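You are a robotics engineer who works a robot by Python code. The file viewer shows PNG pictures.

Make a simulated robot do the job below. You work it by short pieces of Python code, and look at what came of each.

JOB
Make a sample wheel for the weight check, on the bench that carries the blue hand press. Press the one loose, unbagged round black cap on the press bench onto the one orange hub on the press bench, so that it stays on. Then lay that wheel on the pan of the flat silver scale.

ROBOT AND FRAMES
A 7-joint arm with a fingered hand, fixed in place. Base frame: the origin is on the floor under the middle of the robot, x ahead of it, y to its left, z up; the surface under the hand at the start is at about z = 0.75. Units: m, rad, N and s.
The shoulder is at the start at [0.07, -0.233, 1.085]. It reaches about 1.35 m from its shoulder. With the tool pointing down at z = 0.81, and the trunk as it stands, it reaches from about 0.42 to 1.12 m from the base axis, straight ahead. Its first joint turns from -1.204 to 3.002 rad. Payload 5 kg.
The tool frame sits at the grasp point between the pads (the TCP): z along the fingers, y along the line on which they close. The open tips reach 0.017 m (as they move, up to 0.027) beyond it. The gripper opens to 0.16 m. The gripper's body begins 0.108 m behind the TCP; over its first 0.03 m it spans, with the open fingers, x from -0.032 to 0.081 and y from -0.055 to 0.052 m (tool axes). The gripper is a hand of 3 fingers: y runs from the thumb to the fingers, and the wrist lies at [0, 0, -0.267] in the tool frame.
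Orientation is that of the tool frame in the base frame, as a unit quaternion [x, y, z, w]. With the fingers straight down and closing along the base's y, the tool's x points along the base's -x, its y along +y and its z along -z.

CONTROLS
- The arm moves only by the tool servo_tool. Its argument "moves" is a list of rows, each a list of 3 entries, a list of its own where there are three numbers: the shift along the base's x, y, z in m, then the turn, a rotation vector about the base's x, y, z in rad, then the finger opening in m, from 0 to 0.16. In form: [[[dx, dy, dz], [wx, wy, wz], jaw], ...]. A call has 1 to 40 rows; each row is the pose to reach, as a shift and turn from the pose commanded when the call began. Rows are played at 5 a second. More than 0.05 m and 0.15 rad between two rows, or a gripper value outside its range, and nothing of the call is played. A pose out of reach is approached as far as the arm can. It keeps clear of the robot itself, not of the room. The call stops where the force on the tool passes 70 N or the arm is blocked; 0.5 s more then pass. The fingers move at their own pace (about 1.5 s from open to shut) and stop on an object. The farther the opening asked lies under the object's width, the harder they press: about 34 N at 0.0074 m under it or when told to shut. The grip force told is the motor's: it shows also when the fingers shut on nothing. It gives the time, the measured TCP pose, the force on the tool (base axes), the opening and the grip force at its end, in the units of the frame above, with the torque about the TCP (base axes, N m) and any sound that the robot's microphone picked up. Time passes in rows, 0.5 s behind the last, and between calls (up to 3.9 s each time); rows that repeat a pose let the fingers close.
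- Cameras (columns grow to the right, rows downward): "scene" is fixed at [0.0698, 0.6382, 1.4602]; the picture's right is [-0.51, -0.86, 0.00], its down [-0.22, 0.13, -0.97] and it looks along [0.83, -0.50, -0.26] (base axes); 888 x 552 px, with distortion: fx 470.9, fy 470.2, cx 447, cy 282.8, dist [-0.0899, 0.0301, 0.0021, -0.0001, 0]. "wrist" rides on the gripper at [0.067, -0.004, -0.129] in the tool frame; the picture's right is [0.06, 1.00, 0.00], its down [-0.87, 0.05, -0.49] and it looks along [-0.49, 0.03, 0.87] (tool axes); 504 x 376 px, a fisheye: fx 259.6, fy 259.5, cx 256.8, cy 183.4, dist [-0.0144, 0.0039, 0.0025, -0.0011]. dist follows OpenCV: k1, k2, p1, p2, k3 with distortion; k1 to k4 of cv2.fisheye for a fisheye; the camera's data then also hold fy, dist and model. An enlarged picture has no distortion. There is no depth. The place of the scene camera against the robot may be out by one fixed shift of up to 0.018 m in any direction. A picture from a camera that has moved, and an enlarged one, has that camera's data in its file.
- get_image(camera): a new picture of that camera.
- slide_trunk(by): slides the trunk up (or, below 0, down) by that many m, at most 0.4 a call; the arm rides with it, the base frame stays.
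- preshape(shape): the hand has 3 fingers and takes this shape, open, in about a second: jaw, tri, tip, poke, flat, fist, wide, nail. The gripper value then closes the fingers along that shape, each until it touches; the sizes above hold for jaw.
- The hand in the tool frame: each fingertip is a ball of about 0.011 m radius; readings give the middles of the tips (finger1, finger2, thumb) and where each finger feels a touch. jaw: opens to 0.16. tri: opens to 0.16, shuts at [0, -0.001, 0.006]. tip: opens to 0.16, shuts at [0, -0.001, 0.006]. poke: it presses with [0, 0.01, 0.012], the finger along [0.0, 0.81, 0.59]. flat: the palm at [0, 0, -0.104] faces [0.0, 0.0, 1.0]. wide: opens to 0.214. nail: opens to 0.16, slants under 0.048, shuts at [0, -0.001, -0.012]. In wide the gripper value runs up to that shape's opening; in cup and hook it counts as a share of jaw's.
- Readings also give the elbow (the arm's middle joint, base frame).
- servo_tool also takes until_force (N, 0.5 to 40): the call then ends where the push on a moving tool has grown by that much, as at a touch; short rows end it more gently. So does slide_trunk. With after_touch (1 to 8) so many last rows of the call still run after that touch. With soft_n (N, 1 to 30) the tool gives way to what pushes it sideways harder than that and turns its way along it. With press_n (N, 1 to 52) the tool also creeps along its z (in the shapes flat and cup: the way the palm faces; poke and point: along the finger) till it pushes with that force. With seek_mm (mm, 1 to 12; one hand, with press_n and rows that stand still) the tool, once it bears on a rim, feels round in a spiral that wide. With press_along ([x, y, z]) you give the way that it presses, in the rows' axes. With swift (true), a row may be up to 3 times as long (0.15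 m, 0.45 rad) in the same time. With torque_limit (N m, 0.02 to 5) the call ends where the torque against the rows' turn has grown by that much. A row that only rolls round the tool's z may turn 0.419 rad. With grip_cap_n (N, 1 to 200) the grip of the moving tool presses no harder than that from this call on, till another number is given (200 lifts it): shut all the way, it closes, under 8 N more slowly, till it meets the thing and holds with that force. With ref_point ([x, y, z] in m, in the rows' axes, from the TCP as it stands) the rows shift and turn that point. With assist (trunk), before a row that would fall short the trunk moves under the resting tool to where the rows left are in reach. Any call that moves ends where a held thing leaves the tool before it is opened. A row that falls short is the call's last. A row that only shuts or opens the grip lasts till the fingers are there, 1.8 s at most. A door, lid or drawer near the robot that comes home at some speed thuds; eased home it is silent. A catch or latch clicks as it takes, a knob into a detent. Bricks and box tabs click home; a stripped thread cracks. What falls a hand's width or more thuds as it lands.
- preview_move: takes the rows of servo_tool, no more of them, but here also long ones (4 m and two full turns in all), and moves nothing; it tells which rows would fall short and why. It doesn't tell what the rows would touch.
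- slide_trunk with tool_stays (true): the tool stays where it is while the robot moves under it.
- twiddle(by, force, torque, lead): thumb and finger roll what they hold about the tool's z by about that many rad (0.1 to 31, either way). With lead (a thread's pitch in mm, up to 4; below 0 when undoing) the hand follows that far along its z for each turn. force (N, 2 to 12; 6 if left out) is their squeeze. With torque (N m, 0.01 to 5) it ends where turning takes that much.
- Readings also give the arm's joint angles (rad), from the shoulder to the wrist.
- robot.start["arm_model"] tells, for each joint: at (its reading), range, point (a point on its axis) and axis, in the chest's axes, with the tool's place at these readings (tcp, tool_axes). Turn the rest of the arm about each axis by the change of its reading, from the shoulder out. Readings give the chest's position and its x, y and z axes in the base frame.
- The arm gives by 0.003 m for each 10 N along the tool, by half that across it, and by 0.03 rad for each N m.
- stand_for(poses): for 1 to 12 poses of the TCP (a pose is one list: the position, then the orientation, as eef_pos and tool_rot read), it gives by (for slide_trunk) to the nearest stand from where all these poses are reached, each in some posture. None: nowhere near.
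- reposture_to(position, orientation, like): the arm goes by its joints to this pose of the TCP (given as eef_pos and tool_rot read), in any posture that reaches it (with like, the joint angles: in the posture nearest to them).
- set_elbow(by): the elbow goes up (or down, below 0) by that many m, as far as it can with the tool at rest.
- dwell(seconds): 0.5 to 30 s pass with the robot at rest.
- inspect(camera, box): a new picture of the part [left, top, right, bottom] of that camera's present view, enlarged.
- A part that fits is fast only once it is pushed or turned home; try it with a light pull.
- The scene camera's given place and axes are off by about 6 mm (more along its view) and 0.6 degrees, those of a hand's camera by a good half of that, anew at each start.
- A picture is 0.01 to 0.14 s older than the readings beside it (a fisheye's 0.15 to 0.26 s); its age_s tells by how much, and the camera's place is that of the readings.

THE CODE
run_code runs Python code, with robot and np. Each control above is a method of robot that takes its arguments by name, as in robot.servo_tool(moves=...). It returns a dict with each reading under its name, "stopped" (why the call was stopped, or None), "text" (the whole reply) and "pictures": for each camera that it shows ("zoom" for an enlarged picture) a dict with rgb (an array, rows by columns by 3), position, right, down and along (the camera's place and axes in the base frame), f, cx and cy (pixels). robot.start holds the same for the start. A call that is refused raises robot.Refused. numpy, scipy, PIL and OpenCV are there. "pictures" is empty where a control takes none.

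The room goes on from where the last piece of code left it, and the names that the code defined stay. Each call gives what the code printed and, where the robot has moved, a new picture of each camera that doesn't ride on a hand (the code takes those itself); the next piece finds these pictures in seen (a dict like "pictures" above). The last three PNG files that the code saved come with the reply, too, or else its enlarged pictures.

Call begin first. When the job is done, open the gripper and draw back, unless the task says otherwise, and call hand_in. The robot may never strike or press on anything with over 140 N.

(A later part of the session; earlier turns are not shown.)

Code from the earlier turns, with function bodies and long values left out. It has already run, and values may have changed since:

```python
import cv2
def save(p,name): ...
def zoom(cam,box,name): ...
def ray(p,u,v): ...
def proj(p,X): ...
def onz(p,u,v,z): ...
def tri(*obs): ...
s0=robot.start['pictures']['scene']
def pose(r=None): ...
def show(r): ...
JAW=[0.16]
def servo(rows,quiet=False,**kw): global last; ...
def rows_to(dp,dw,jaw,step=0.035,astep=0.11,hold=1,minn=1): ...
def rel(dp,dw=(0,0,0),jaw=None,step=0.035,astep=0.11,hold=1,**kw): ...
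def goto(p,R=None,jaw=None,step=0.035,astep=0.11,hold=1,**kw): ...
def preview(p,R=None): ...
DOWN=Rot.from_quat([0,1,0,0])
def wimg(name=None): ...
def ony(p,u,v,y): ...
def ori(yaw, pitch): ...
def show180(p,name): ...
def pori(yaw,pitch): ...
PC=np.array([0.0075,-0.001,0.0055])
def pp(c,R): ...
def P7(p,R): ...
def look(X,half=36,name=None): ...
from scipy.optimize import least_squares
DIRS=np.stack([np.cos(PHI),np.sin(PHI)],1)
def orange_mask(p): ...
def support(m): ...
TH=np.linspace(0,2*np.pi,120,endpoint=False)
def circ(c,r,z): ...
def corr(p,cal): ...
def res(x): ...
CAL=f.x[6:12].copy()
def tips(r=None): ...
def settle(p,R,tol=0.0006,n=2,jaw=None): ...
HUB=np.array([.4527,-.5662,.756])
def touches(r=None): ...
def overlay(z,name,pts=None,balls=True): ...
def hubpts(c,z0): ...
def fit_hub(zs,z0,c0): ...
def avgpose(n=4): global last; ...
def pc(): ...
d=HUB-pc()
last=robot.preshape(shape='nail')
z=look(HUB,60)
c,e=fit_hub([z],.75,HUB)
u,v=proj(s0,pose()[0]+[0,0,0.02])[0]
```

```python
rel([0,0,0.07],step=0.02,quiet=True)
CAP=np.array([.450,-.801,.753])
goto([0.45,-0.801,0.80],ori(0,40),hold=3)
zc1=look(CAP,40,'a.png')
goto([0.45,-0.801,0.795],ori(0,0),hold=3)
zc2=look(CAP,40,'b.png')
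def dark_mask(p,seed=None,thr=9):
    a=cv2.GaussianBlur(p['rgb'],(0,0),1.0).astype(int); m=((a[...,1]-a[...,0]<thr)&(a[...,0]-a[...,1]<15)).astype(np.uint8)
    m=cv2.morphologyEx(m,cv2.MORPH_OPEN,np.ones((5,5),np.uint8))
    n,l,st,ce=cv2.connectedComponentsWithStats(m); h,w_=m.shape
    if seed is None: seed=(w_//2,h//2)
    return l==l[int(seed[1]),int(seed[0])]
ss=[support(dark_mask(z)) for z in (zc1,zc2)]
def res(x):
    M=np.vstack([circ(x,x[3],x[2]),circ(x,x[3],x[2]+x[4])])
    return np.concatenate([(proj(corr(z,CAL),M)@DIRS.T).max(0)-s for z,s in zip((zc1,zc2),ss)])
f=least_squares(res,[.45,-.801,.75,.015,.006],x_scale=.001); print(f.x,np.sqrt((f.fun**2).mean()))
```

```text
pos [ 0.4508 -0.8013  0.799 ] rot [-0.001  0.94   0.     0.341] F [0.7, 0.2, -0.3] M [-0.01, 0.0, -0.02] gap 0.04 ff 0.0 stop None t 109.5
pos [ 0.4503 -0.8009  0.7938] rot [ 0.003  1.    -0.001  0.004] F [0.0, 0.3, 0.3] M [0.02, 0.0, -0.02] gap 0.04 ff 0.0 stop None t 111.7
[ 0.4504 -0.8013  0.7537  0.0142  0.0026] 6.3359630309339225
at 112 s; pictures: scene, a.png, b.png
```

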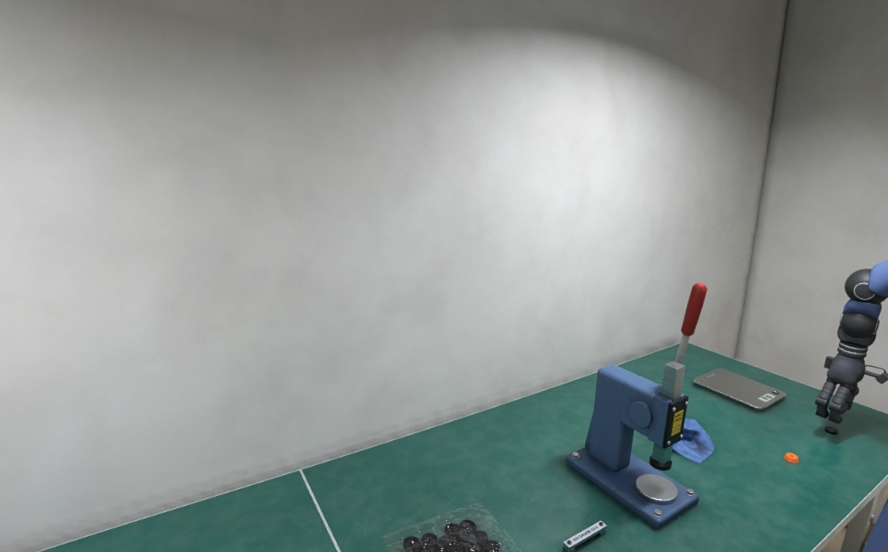

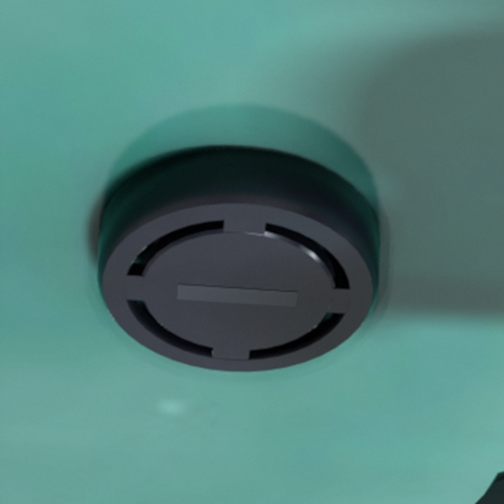

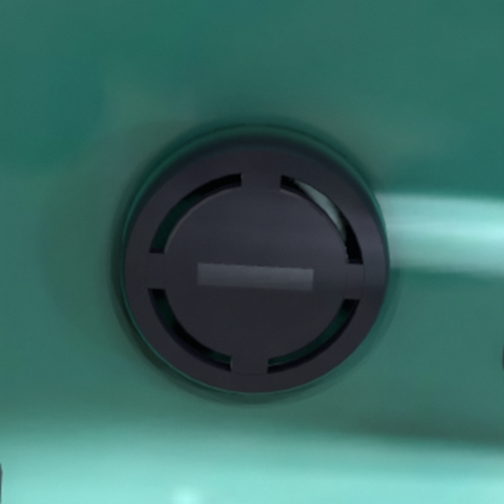

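```python
q1,q2=corr(zc1,CAL),corr(zc2,CAL)
T,e=tri((q1,237.5,295),(q2,255,276)); print('top centre',T,e)
zt=T[2]
print('top r',np.linalg.norm(onz(q1,103,285,zt)-T),np.linalg.norm(onz(q1,372,292,zt)-T),np.linalg.norm(onz(q1,238,204,zt)-T),np.linalg.norm(onz(q1,238,371,zt)-T))
for zz in (.749,.75,.751,.752): print(zz,onz(q1,240,146,zz)-T, onz(q2,257,127,zz)-T)
print(np.linalg.norm((onz(q2,122,262,zt-.003)-T)[:2]),np.linalg.norm((onz(q2,388,268,zt-.003)-T)[:2]))
def cappts(c,z0,h=.0065): return np.vstack([circ(c,.015,z0),circ(c,.015,z0+h-.001),circ(c,.0142,z0+h)])
overlay(zc1,'a.png',cappts(T,zt-.0065),False); overlay(zc2,'b.png',cappts(T,zt-.0065),False)
```

```text
top centre [ 0.4499 -0.8013  0.7568] [0.001, 0.001]
top r 0.015294602741371337 0.013318398042311632 0.014592574006994883 0.014381034733727139
0.749 [-0.0136 -0.002  -0.0078] [-0.0144  0.0001 -0.0078]
0.75 [-0.0147 -0.0021 -0.0068] [-0.0147  0.0001 -0.0068]
0.751 [-0.0159 -0.0021 -0.0058] [-0.015   0.0001 -0.0058]
0.752 [-0.017  -0.0022 -0.0048] [-0.0153  0.     -0.0048]
0.013965584929207863 0.015874129846346896
at 112 s; pictures: a.png, b.png
```

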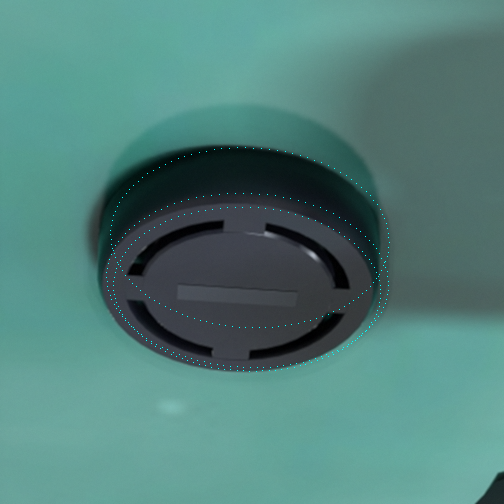

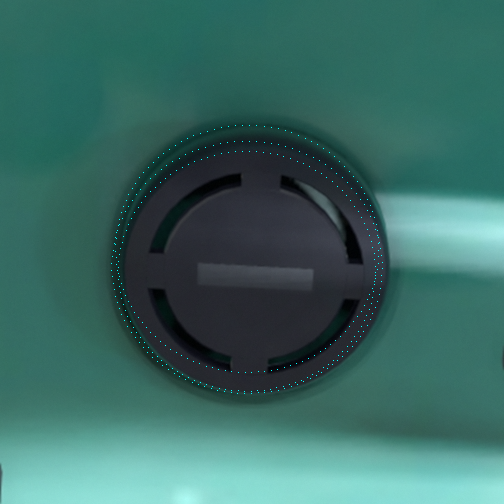

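```python
CAP=onz(q2,255,276,.7567); print(CAP)
goto([CAP[0],CAP[1]-0.0015,0.76],DOWN,step=0.02,hold=2)
rel([0,0,-0.016],step=0.002,hold=0,until_force=2.5)
servo([[[0,0,0],[0,0,0],JAW[0]]]*4,press_n=3)
servo([[[0,0,0],[0,0,0],0.0]]*6,grip_cap_n=5,press_n=3)
print(last['fingertips'],last.get('touch'))
look(CAP,60,'a.png')
rel([0,0,0.024],step=0.006,hold=2)
print(last['fingertips'],last.get('touch'))
zg=look(CAP+[0,0,.024],60,'b.png')
u,v=proj(s0,pose()[0])[0]
zoom('scene',[u-35,v-25,min(888,u+35),v+20],'c.png');
```

```text
[ 0.4499 -0.8003  0.7567]
pos [ 0.4491 -0.8007  0.7628] rot [-0.003  1.     0.    -0.004] F [0.1, 0.0, 0.6] M [0.0, -0.01, 0.0] gap 0.04 ff 0.0 stop None t 112.7
pos [ 0.4489 -0.8034  0.749 ] rot [-0.003  1.     0.001 -0.004] F [-0.1, -0.4, 1.1] M [0.02, 0.0, 0.02] gap 0.0396 ff 0.0 stop stopped in row 8: the force on the tool changed by as much as was asked; the commanded pose now lies on the row's line, as far along as the tool got t 114.9
pos [ 0.4494 -0.8033  0.7487] rot [-0.003  1.     0.001 -0.003] F [-0.2, -0.5, 3.0] M [0.11, -0.07, -0.01] gap 0.04 ff 0.1 stop None t 115.8
pos [ 0.4499 -0.8021  0.7499] rot [-0.003  1.     0.    -0.004] F [-0.3, 0.3, 2.0] M [0.02, -0.03, -0.02] gap 0.0206 ff 5.2 stop None t 117.4
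[[0.0148, 0.0186, -0.012], [-0.0146, 0.0201, -0.0119], [0.0006, -0.0244, -0.0139]] [[0.0094, 0.0125, -0.0019], [-0.0108, 0.0142, -0.0025], [0.0007, -0.0151, -0.0078]]
pos [ 0.4498 -0.8032  0.7712] rot [-0.003  1.     0.    -0.004] F [-0.3, 0.0, -0.8] M [0.01, 0.0, -0.02] gap 0.0187 ff 5.1 stop None t 118.7
[[0.0146, 0.0176, -0.0115], [-0.0152, 0.0186, -0.0131], [-0.0001, -0.0238, -0.0129]] [[0.0089, 0.0109, -0.0021], [-0.009, 0.0116, -0.0028], [-0.0001, -0.0163, -0.002]]
at 119 s; pictures: scene, a.png, b.png, c.png
```

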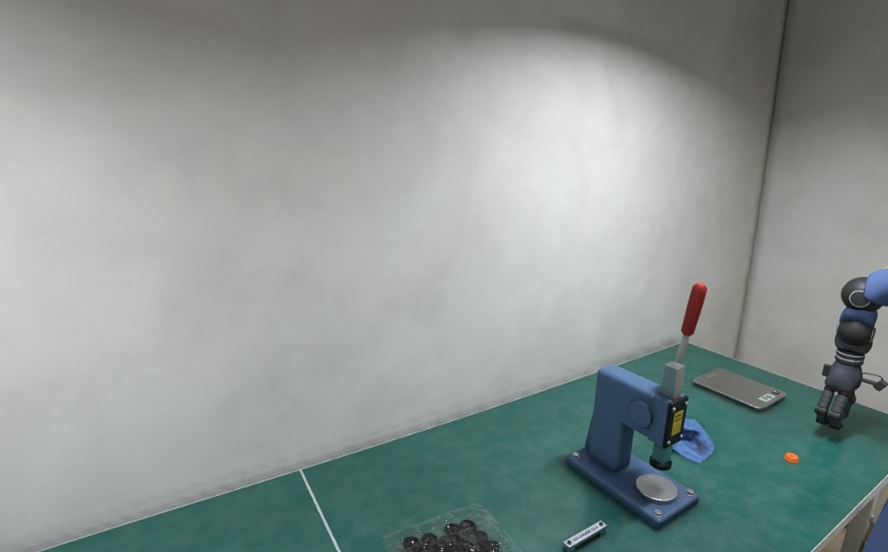

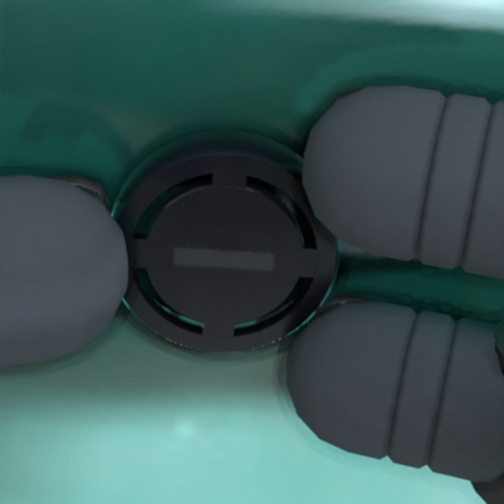

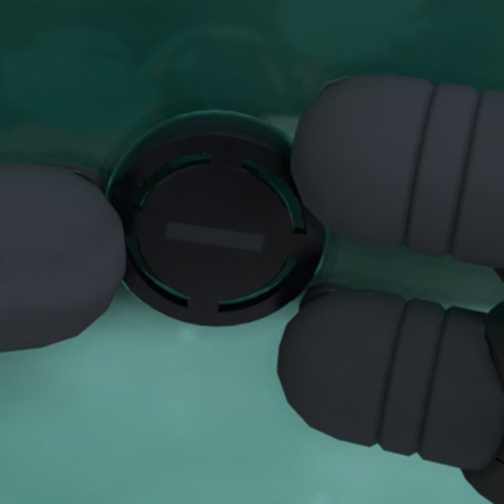

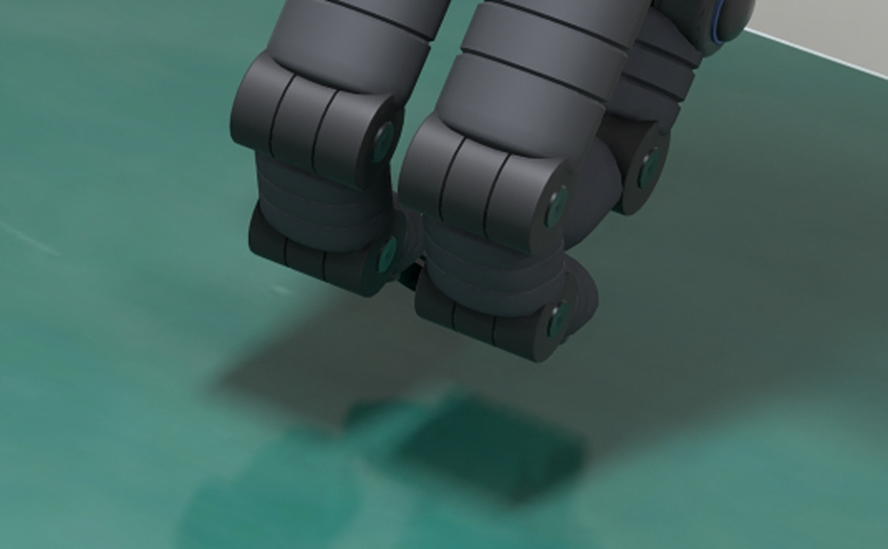

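```python
rel([0,0,0.08],step=0.02,quiet=True)
goto([0.44,-0.48,0.90],ori(108,24),hold=2)
print(last['fingertips'],last.get('touch'))
u,v=proj(s0,pose()[0])[0]
zs1=zoom('scene',[u-25,v-17,u+25,v+14],'a.png');
goto([0.44,-0.48,0.93],ori(108,75),hold=2)
u,v=proj(s0,pose()[0])[0]
zs2=zoom('scene',[u-25,v-17,u+25,v+14],'b.png');
print(last['fingertips'],last.get('touch'))
```

```text
pos [ 0.4403 -0.4782  0.8999] rot [ 0.789 -0.577 -0.171 -0.124] F [0.6, -0.4, -0.2] M [0.03, 0.01, 0.0] gap 0.0186 ff 4.8 stop None t 124.3
[[0.0146, 0.0176, -0.0115], [-0.0152, 0.0186, -0.0131], [-0.0001, -0.0238, -0.0129]] [[0.0087, 0.0104, -0.0019], [-0.0089, 0.0121, -0.0023], [0.0012, -0.0161, -0.0024]]
pos [ 0.4398 -0.4793  0.931 ] rot [ 0.646 -0.464 -0.491 -0.356] F [0.5, 0.2, -0.6] M [0.0, 0.03, -0.02] gap 0.0182 ff 4.2 stop None t 128.3
[[0.0149, 0.0178, -0.0111], [-0.0152, 0.0186, -0.0131], [-0.0002, -0.0242, -0.0124]] [[0.0093, 0.0114, -0.0014], [-0.0089, 0.0126, -0.0021], [0.0008, -0.014, -0.0021]]
at 128 s; pictures: scene, a.png, b.png
```

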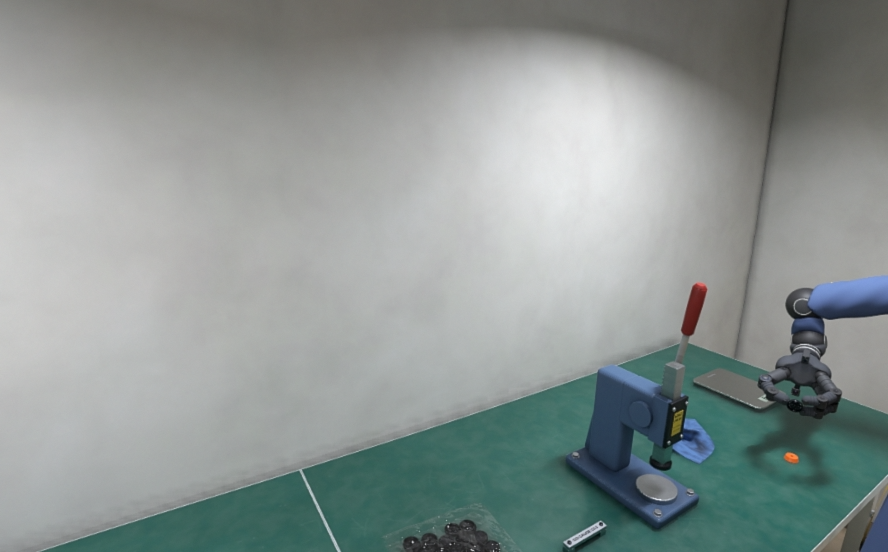

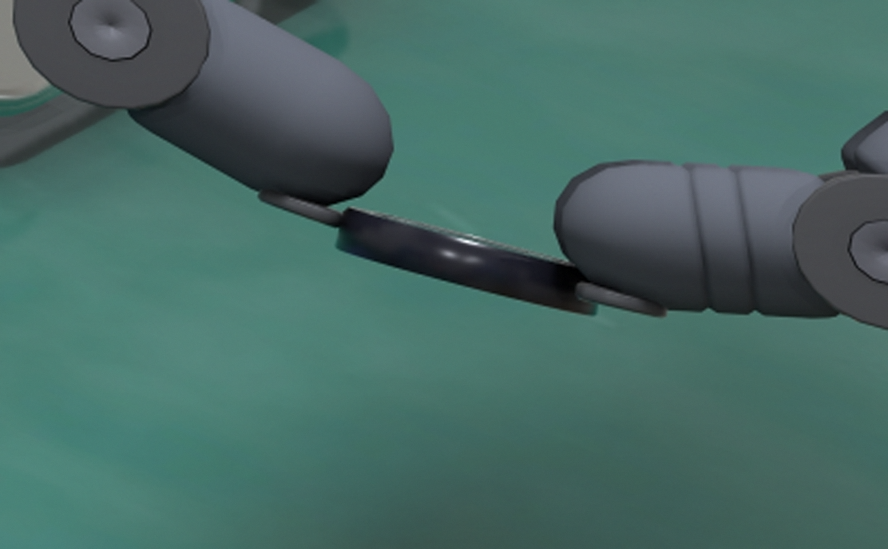

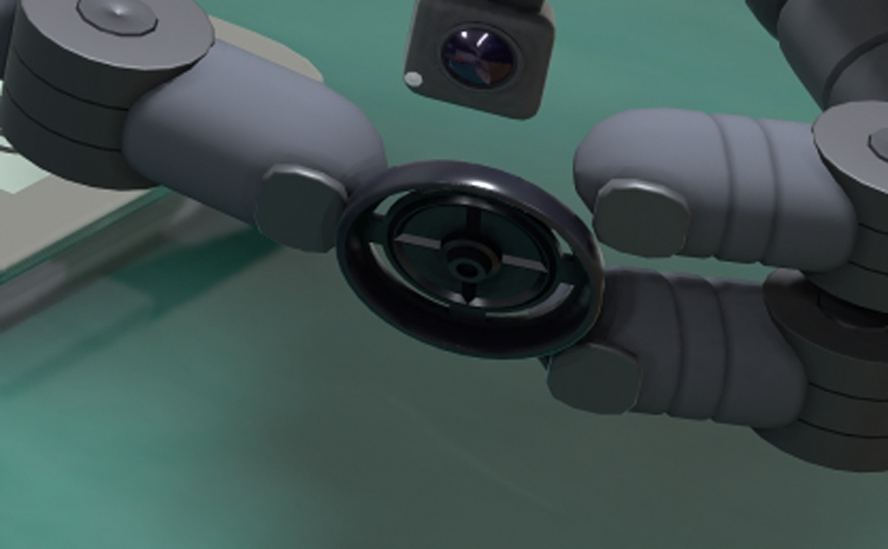

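```python
goto([0.45,-0.55,0.86],ori(60,10),hold=0,quiet=True)
goto([HUB[0]+0.012,HUB[1],0.80],DOWN,hold=3)
print(last['fingertips'],last.get('touch'))
z=look((HUB+pose()[0])/2,60,'a.png')
zhub=z
```

```text
pos [ 0.4655 -0.5744  0.8012] rot [-0.003  1.     0.003 -0.002] F [0.2, -0.5, 0.1] M [0.01, 0.03, -0.06] gap 0.017 ff 4.9 stop None t 134.6
[[0.0146, 0.0161, -0.012], [-0.0146, 0.0178, -0.0118], [0.0002, -0.0233, -0.0128]] [[0.0091, 0.0112, -0.0018], [-0.0084, 0.0109, -0.0021], [0.0, -0.0161, -0.0034]]
at 135 s; pictures: scene, a.png
```

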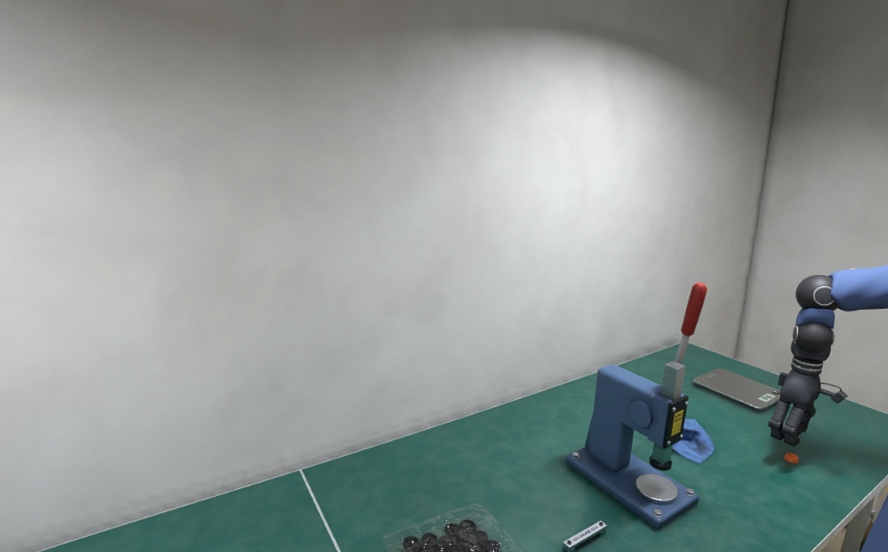

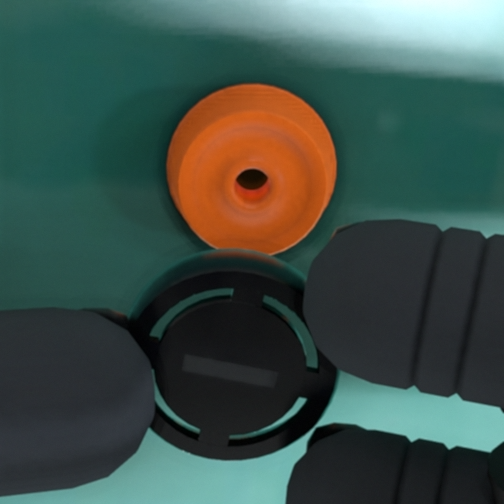

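```python
q=corr(zhub,CAL); p0,R0=pose()
H=onz(q,252,187,.7605); C=onz(q,230,371,p0[2]+.003)
print(H,C,R0.inv().apply(C-p0), np.linalg.norm(onz(q,150,345,C[2])-onz(q,315,372,C[2])))
d=H-C; print(d)
rel([d[0],d[1],d[2]+0.012],step=0.01,hold=2)
print(last['fingertips'],last.get('touch'))
z=look(HUB+[0,0,.01],45); overlay(z,'a.png',hubpts(H,.75),False)
u,v=proj(s0,HUB)[0]
zoom('scene',[u-25,v-20,u+25,v+11],'b.png');
```

```text
[ 0.4528 -0.5743  0.7605] [ 0.4643 -0.5768  0.8042] [ 0.0012 -0.0024 -0.003 ] 0.022362150771463418
[-0.0115  0.0025 -0.0437]
pos [ 0.4536 -0.573   0.7711] rot [-0.003  1.     0.003 -0.002] F [0.1, 0.7, -0.2] M [-0.02, 0.0, -0.01] gap 0.017 ff 5.2 stop None t 135.9
[[0.0146, 0.0161, -0.012], [-0.0146, 0.0178, -0.0118], [0.0002, -0.0233, -0.0128]] [[0.0087, 0.0115, -0.0016], [-0.0092, 0.0111, -0.0025], [-0.0005, -0.0155, -0.0027]]
at 136 s; pictures: scene, a.png, b.png
```

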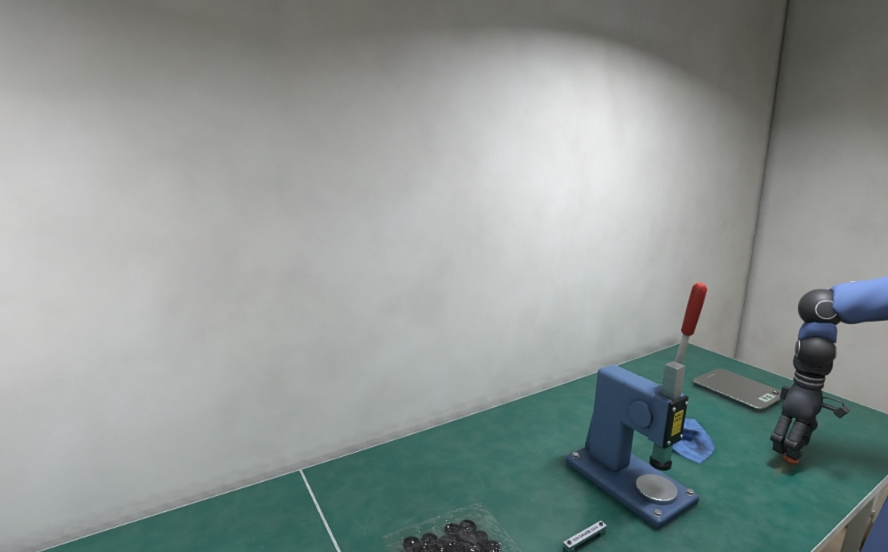

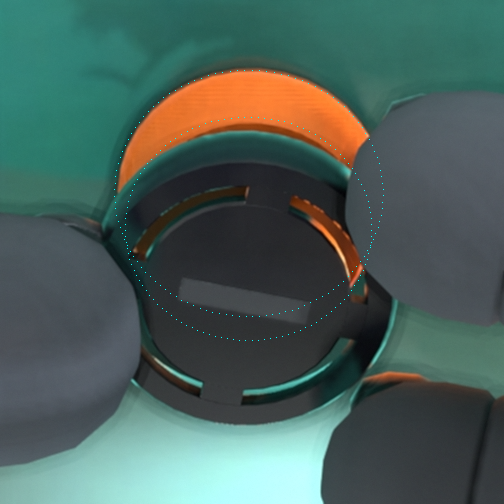

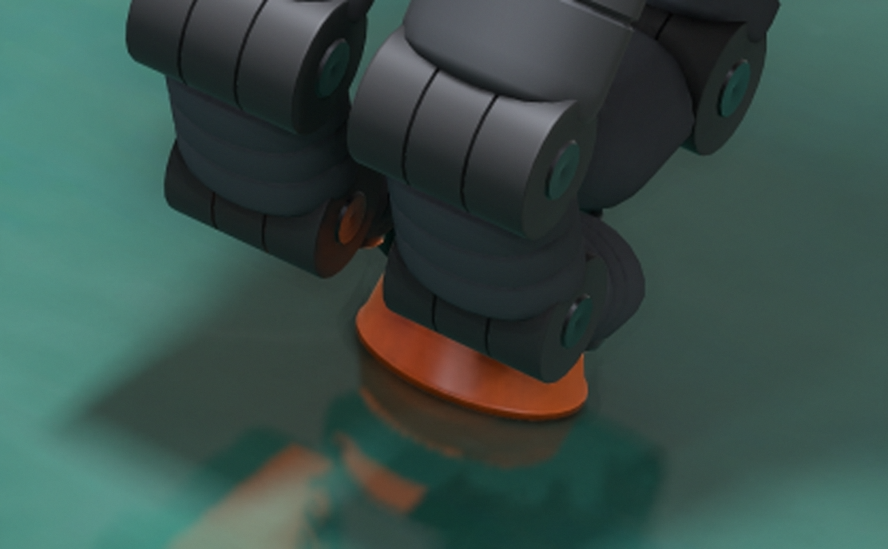

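```python
q=corr(z,CAL); p0,R0=pose()
for dz in (.001,.002,.003): 
    C=onz(q,245,301,p0[2]+dz); print(C-H,R0.inv().apply(C-p0))
C=onz(q,245,301,p0[2]+.0018); d=H-C
rel([d[0],d[1],0],hold=1)
rel([0,0,-0.014],step=0.001,hold=0,until_force=1.8)
print(last['fingertips'],last.get('touch'))
z=look(HUB+[0,0,.006],45); overlay(z,'a.png',hubpts(H,.75),False)
```

```text
[ 0.0019 -0.0001  0.0116] [-0.0011 -0.0014 -0.001 ]
[ 0.0014 -0.0001  0.0126] [-0.0005 -0.0014 -0.002 ]
[ 0.0008 -0.0002  0.0136] [ 0.     -0.0015 -0.003 ]
pos [ 0.4526 -0.5717  0.7695] rot [-0.003  1.     0.003 -0.002] F [0.1, -0.6, 0.4] M [0.04, 0.01, 0.0] gap 0.017 ff 4.9 stop None t 136.4
pos [ 0.4531 -0.5719  0.7618] rot [-0.003  1.     0.003 -0.002] F [0.0, 0.2, 0.0] M [-0.01, 0.02, 0.02] gap 0.017 ff 5.2 stop stopped in row 12: the force on the tool changed by as much as was asked; the commanded pose now lies on the row's line, as far along as the tool got t 139.3
[[0.0146, 0.0161, -0.012], [-0.0146, 0.0178, -0.0118], [0.0002, -0.0233, -0.0128]] [[0.0094, 0.0118, -0.0019], [-0.0094, 0.0111, -0.0019], [0.0001, -0.017, -0.0026]]
at 139 s; pictures: scene, a.png
```

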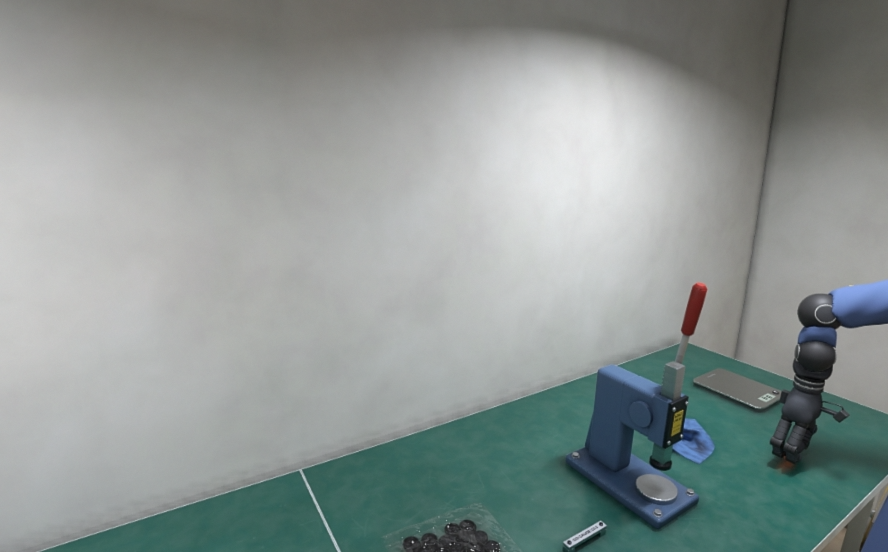

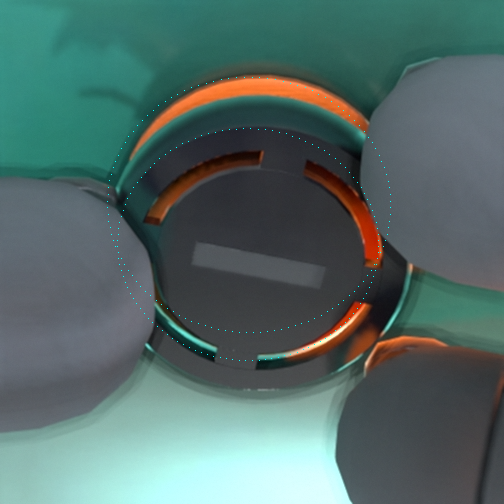

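```python
servo([[[0,0,0],[0,0,0],0.0]]*4,press_n=2)
print(last['fingertips'],last.get('touch'))
servo([[[0,0,0],[0,0,0],g] for g in (0.022,0.028,0.034,0.04,0.04)])
rel([0,0,0.03],step=0.01,hold=2)
zv=look(HUB+[0,0,.004],40,'a.png')
goto([HUB[0],HUB[1],0.795],ori(0,50),hold=3)
zo=look(HUB+[0,0,.002],40,'b.png')
u,v=proj(s0,HUB)[0]
zoom('scene',[u-20,v-15,u+20,v+10],'c.png');
```

```text
pos [ 0.4536 -0.5721  0.7614] rot [-0.003  1.     0.003 -0.002] F [-0.5, -0.3, 2.3] M [0.02, 0.01, 0.0] gap 0.0168 ff 5.0 stop None t 140.2
[[0.0146, 0.0161, -0.012], [-0.0146, 0.0178, -0.0118], [0.0002, -0.0233, -0.0128]] [[0.0092, 0.0116, -0.0021], [-0.0087, 0.011, -0.002], [-0.0003, -0.0158, -0.0031]]
pos [ 0.4527 -0.5715  0.7597] rot [-0.003  1.     0.003 -0.002] F [0.5, 0.6, 0.4] M [0.0, -0.01, -0.01] gap 0.0442 ff 0.0 stop None t 142.8
pos [ 0.4533 -0.5729  0.7882] rot [-0.003  1.     0.003 -0.002] F [0.9, -0.5, -0.2] M [0.0, -0.01, -0.01] gap 0.0397 ff 0.0 stop None t 143.9
pos [ 0.4541 -0.5731  0.7966] rot [ 0.     0.907 -0.002  0.42 ] F [-0.1, 0.8, 0.1] M [-0.01, 0.0, 0.02] gap 0.0391 ff 0.0 stop None t 146.2
at 146 s; pictures: scene, a.png, b.png, c.png
```

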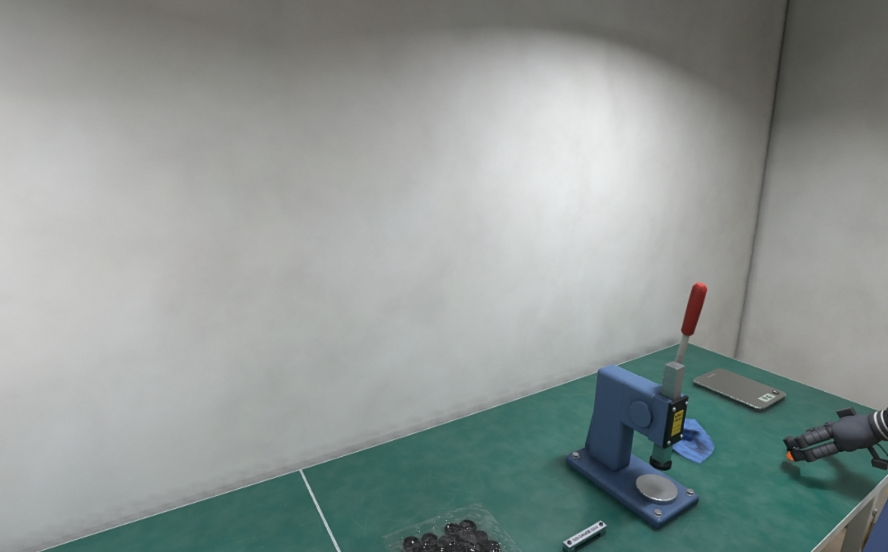

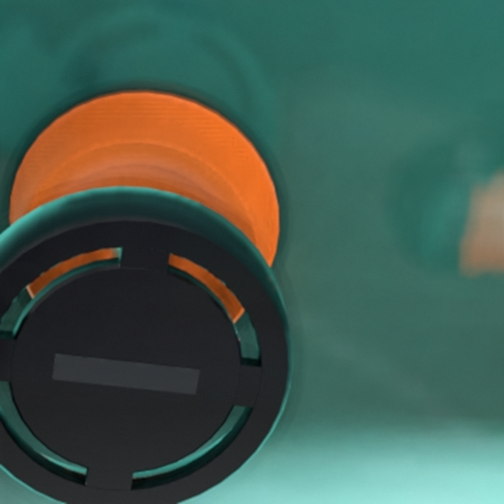

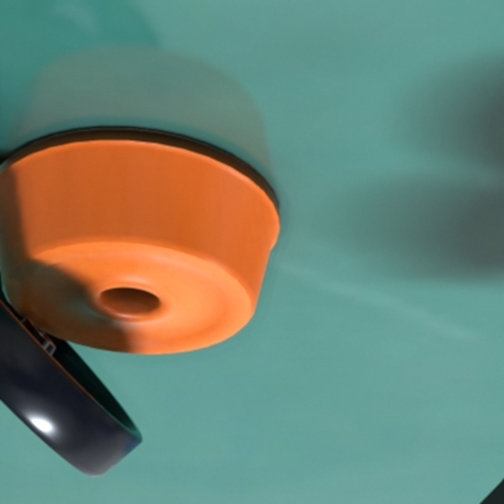

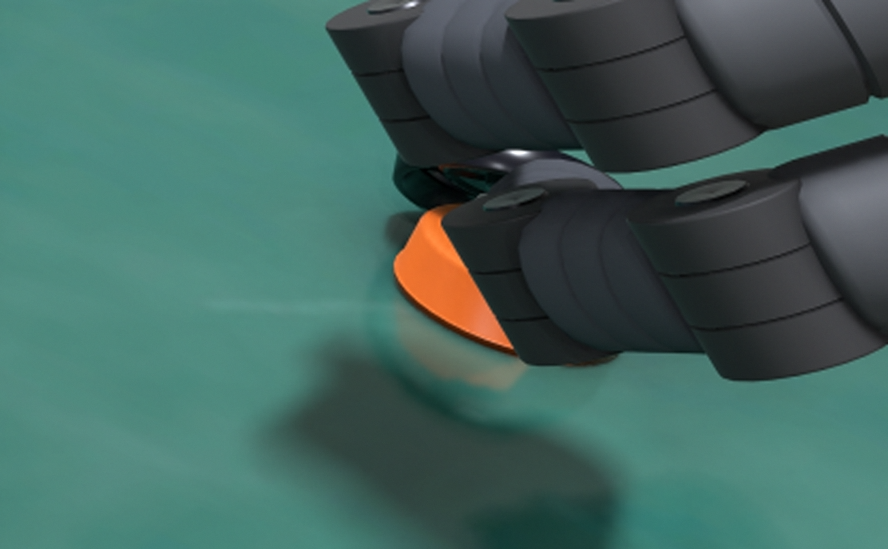

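```python
print(last['text'])
wimg('a.png'); z=look(HUB+[0,-0.02,.005],70,'b.png')
```

```text
time_s: 146.2
eef_pos: [0.4541, -0.5731, 0.7966]
tool_rot: [0.0, 0.907, -0.002, 0.42]
wrist_force: [-0.1, 0.8, 0.1]
mean force: [0.62, -0.24, 0.75]
moment: [-0.01, 0.0, 0.02]
finger_gap: 0.0391
finger_force: 0.0
shape: nail
fingertips: [[0.0149, 0.0305, -0.011], [-0.0147, 0.0297, -0.0119], [-0.0003, -0.0324, -0.0131]]
joint angles: [0.721, 1.775, -1.876, 2.302, 0.504, -0.459, -0.312]
elbow: [0.0109, -0.7871, 1.3645]
joints allow a turn about the tool's z of: [3.316, -2.618]
trunk travel left (down, up): [-0.699, 0.241]
chest position: [0.0012, -0.0078, 1.3117]
chest axes: [[1.0, -0.0002, -0.0009], [0.0002, 1.0, 0.0061], [0.0009, -0.0061, 1.0]]
at 146 s; pictures: a.png, b.png
```

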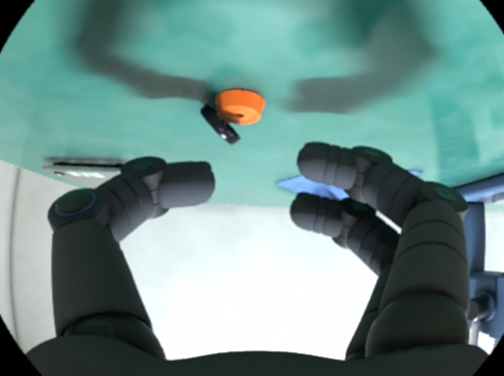

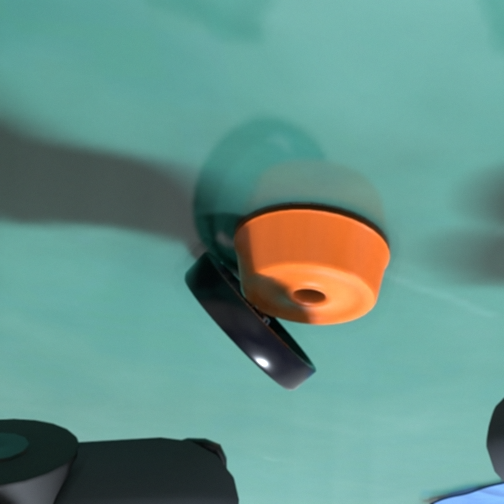

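```python
X=HUB+[0,-0.025,.006]
lv=[look(X,50)]
rel([0,0,0.03],quiet=True)
last=robot.preshape(shape='jaw')
goto([X[0],X[1],0.83],ori(0,0),jaw=0.08,hold=3,grip_cap_n=200); lv.append(look(X,45,'a.png'))
goto([X[0],X[1],0.83],ori(90,10),hold=3); lv.append(look(X,45,'b.png'))
save(lv[0],'c.png')
```

```text
pos [ 0.4548 -0.5978  0.8298] rot [0.003 1.    0.    0.003] F [0.2, 0.1, 0.7] M [-0.01, 0.0, 0.01] gap 0.0796 ff 0.0 stop None t 150.5
pos [ 0.4526 -0.5992  0.8311] rot [-0.704  0.705  0.061  0.061] F [0.5, -0.3, 0.4] M [0.01, 0.03, 0.02] gap 0.0797 ff 0.1 stop None t 154.1
at 154 s; pictures: scene, a.png, b.png, c.png
```

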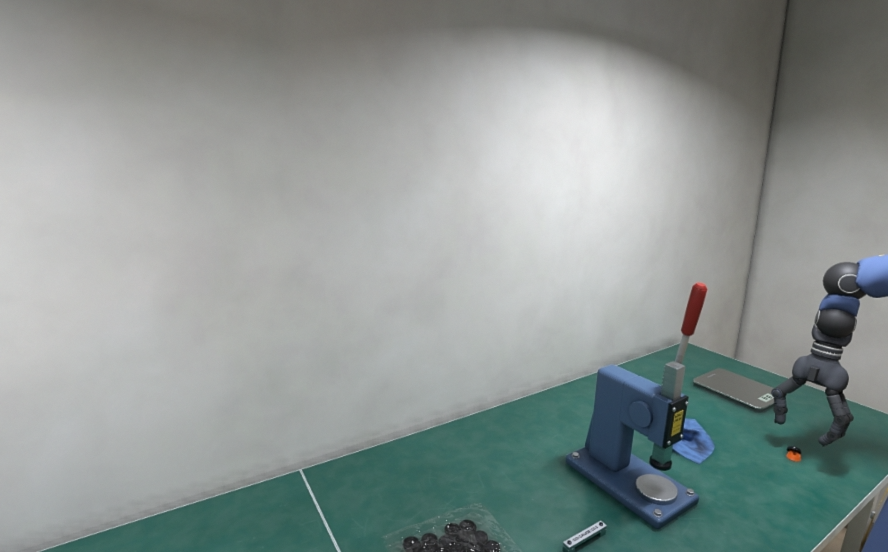

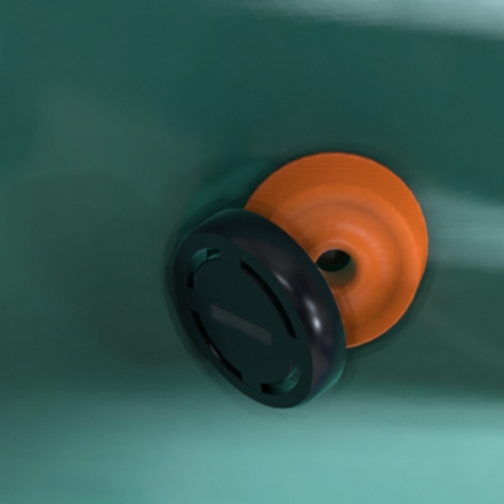

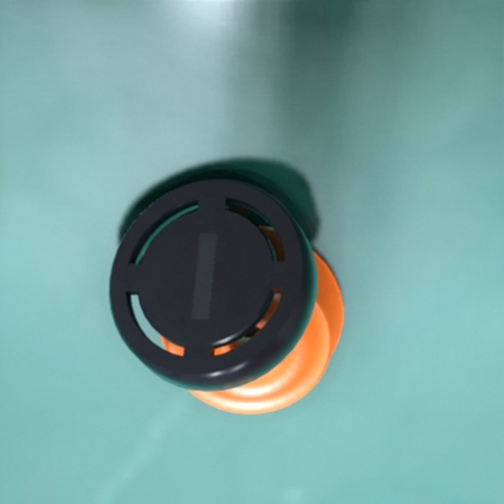

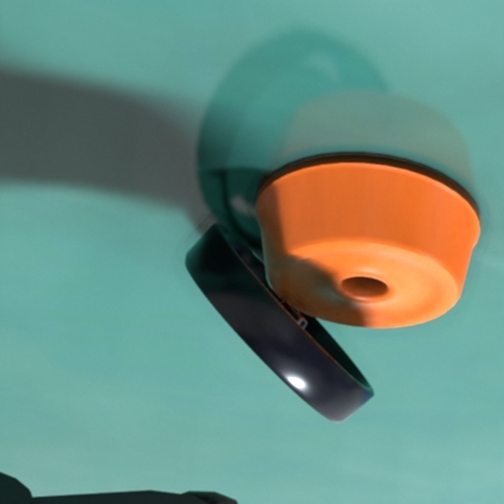

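```python
def capmodel(c,n,h=.0066):
    n=n/np.linalg.norm(n); a=np.cross(n,[1,0,0.] if abs(n[0])<.9 else [0,1,0.]); a/=np.linalg.norm(a); b=np.cross(n,a)
    ring=np.outer(np.cos(TH),a)+np.outer(np.sin(TH),b)
    return np.vstack([c+ring*.015-n*h/2,c+ring*.015+n*(h/2-.0012),c+ring*.0143+n*h/2])
PH2=np.linspace(0,2*np.pi,360,endpoint=False); D2=np.stack([np.cos(PH2),np.sin(PH2)],1)
def hulldist(uv,pts):
    s=(uv@D2.T).max(0); return (np.array(pts,float)@D2.T-s).max(1)
def fit_cap(obs,c0,n0,fixn=False):
    # obs: (pic, outline pts, logo centre or None)
    def res(x):
        n=np.array([x[3],x[4],1.]) if not fixn else np.array(n0,float); n=n/np.linalg.norm(n); out=[]
        for z,pts,lg in obs:
            q=corr(z,CAL)
            if pts: out.append(hulldist(proj(q,capmodel(x[:3],n)),pts))
            if lg is not None: out.append(2*(proj(q,x[:3]+n*.0033)[0]-lg))
        return np.concatenate(out)
    n0=np.array(n0,float)
    f=least_squares(res,np.r_[c0,n0[0]/n0[2],n0[1]/n0[2]],x_scale=[.001]*3+[.05]*2)
    n=np.array([f.x[3],f.x[4],1.]) if not fixn else n0
    return f.x[:3],n/np.linalg.norm(n),np.sqrt((f.fun**2).mean())
obs=[(lv[0],[(186,265),(216,224),(338,421),(374,393),(260,363),(215,310),(350,348)],None),
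     (lv[1],[(228,209),(174,270),(283,408),(346,350),(215,362),(300,250),(330,293),(190,330)],(241,324)),
     (lv[2],[(110,290),(215,180),(317,280),(210,391),(140,210),(290,210),(140,360),(285,360)],(205,276))]
c,n,e=fit_cap(obs,[.455,-.6,.764],[-.2,-1.3,1]); print(c,n,e,np.degrees(np.arccos(n[2])),np.degrees(np.arctan2(n[1],n[0])))
for i,k in enumerate('abc'): overlay(lv[i],k+'.png',capmodel(c,n),False)
H=onz(corr(lv[1],CAL),336,269,.7605); print(H, onz(corr(lv[0],CAL),364,287,.7605))
```

```text
[ 0.4594 -0.5977  0.7661] [ 0.3222 -0.696   0.6417] 2.459438620932974 50.07967045730746 -65.15949939100305
[ 0.454  -0.5863  0.7605] [ 0.4584 -0.5864  0.7605]
at 154 s; pictures: a.png, b.png, c.png
```

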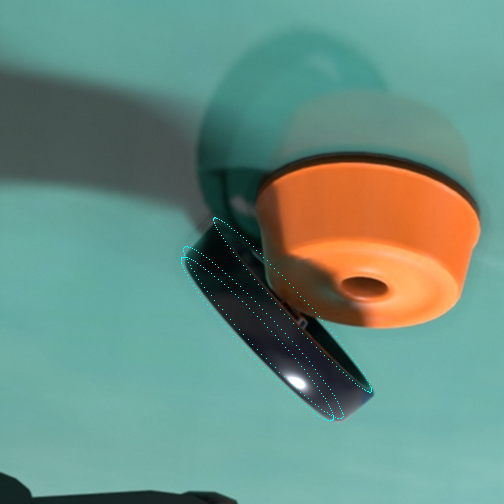

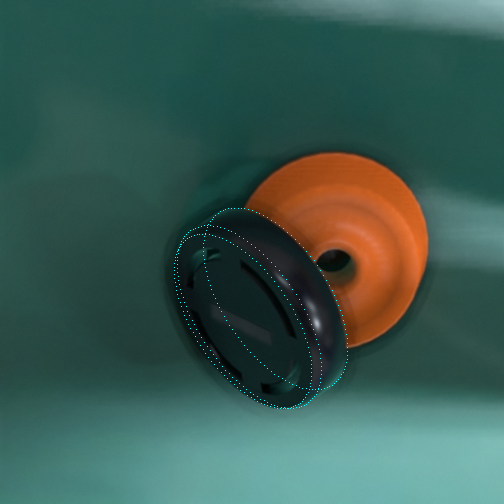

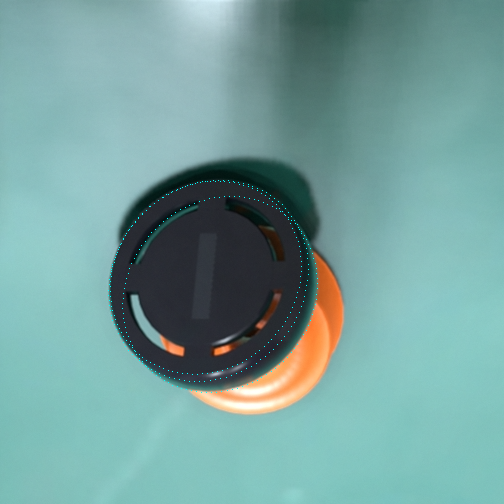

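```python
AL=17.5
Rc=pori(-65,0)
Cc=np.array([.4597,-.5970,.7640]); nc=n.copy()
goto(pp(Cc+[0,0,.06],Rc),ori(10,0),jaw=0.04,hold=0,quiet=True)
goto(pp(Cc+[0,0,.035],Rc),Rc,jaw=0.04,hold=3)
z=look(Cc+[0,0,.005],55); overlay(z,'a.png',capmodel(Cc,nc)); save(z,'b.png'); print(pc(),tips())
```

```text
pos [ 0.4624 -0.6036  0.8028] rot [ 0.658  0.753  0.    -0.001] F [-0.8, 0.1, 1.0] M [0.03, 0.02, -0.03] gap 0.0408 ff 0.1 stop None t 160.8
[ 0.4604 -0.5963  0.7973] [[ 0.4901 -0.5845  0.7968]
 [ 0.4943 -0.6141  0.7964]
 [ 0.4305 -0.6076  0.7993]]
at 161 s; pictures: scene, a.png, b.png
```

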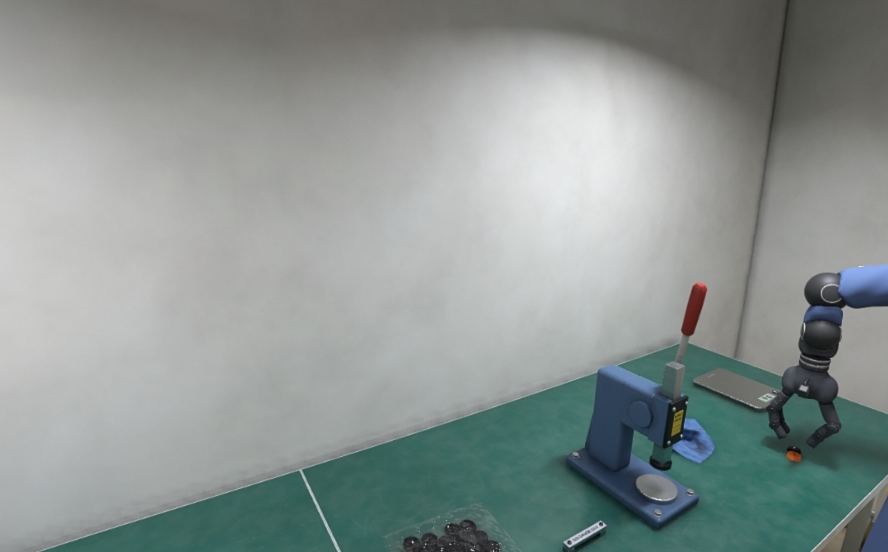

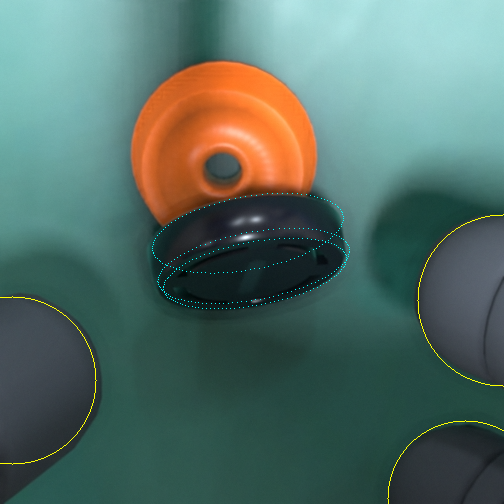

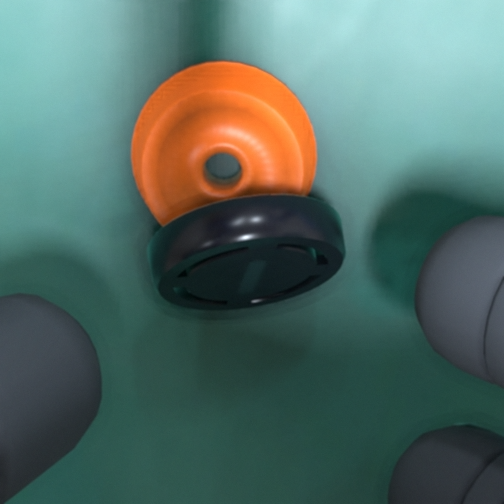

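```python
d=Cc-pc(); print(d)
rel([d[0]-0.0003,d[1],d[2]+0.008],step=0.008,jaw=0.036,hold=1)
rel([0,0,-0.012],step=0.001,hold=0,until_force=2)
print(tips(),touches(),pc())
z=look(Cc,55); 
def pinchline():
    p,R=pose(); a=p+R.apply([0.015,0.023,0.006]); b=p+R.apply([0,-0.025,0.005]); return np.linspace(a,b,60)
overlay(z,'a.png',np.vstack([pinchline()])); 
```

```text
[-0.0007 -0.0007 -0.0333]
pos [ 0.4606 -0.6043  0.7783] rot [ 0.658  0.753  0.    -0.001] F [-1.3, 0.7, 0.1] M [0.01, -0.01, -0.01] gap 0.0353 ff 0.1 stop None t 162.0
pos [ 0.4604 -0.6039  0.7696] rot [ 0.658  0.753  0.    -0.001] F [0.3, -0.9, 0.4] M [0.0, 0.01, -0.01] gap 0.0359 ff 0.1 stop stopped in row 12: the force on the tool changed by as much as was asked; the commanded pose now lies on the row's line, as far along as the tool got t 164.9
[[ 0.486  -0.5848  0.7624]
 [ 0.4901 -0.6149  0.7632]
 [ 0.43   -0.608   0.7646]] [array([ 0.4857, -0.5871,  0.7508]), array([ 0.49  , -0.6171,  0.7506]), None] [ 0.4584 -0.5966  0.7641]
at 165 s; pictures: scene, a.png
```

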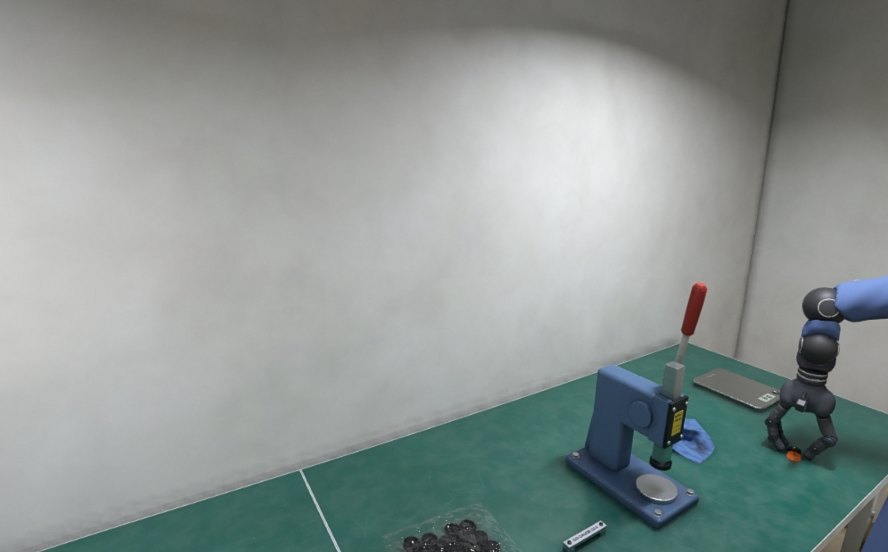

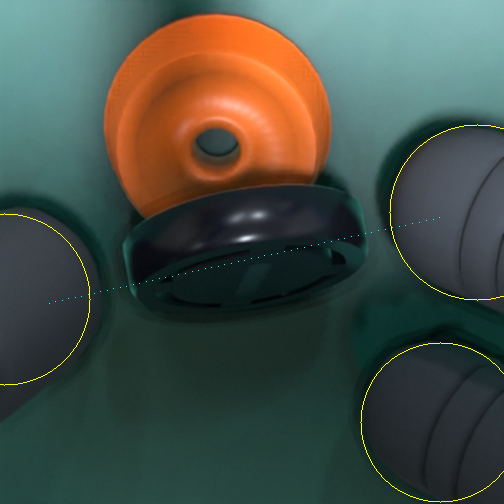

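```python
p0,R0=pose()
back=np.array([np.cos(np.radians(115)),np.sin(np.radians(115)),0])
rel(back*0.0015+[0,0,0.0004],[0,0,np.radians(-3)],hold=2,ref_point=[float(x) for x in R0.apply(PC)])
z=look(Cc,55); overlay(z,'a.png',pinchline())
servo([[[0,0,0],[0,0,0],g] for g in (0.032,0.029,0.026,0.023,0.02,0.017,0.017,0.017)],grip_cap_n=4)
print(last['fingertips'],last.get('touch'))
z=look(Cc,55); overlay(z,'b.png',pinchline())
```

```text
pos [ 0.4594 -0.6032  0.769 ] rot [ 0.678  0.735  0.    -0.002] F [-0.7, 0.1, 0.3] M [0.02, 0.03, 0.01] gap 0.0359 ff 0.0 stop None t 165.5
pos [ 0.4594 -0.6032  0.7691] rot [ 0.677  0.736  0.    -0.002] F [-0.1, -0.1, 0.2] M [-0.03, 0.01, -0.01] gap 0.0274 ff 3.8 stop None t 167.7
[[0.015, 0.0225, 0.0059], [-0.0149, 0.0209, 0.0051], [0.0001, -0.0236, 0.0036]] [[0.0117, 0.0155, 0.0063], None, [0.0025, -0.0141, 0.0054]]
at 168 s; pictures: scene, a.png, b.png
```

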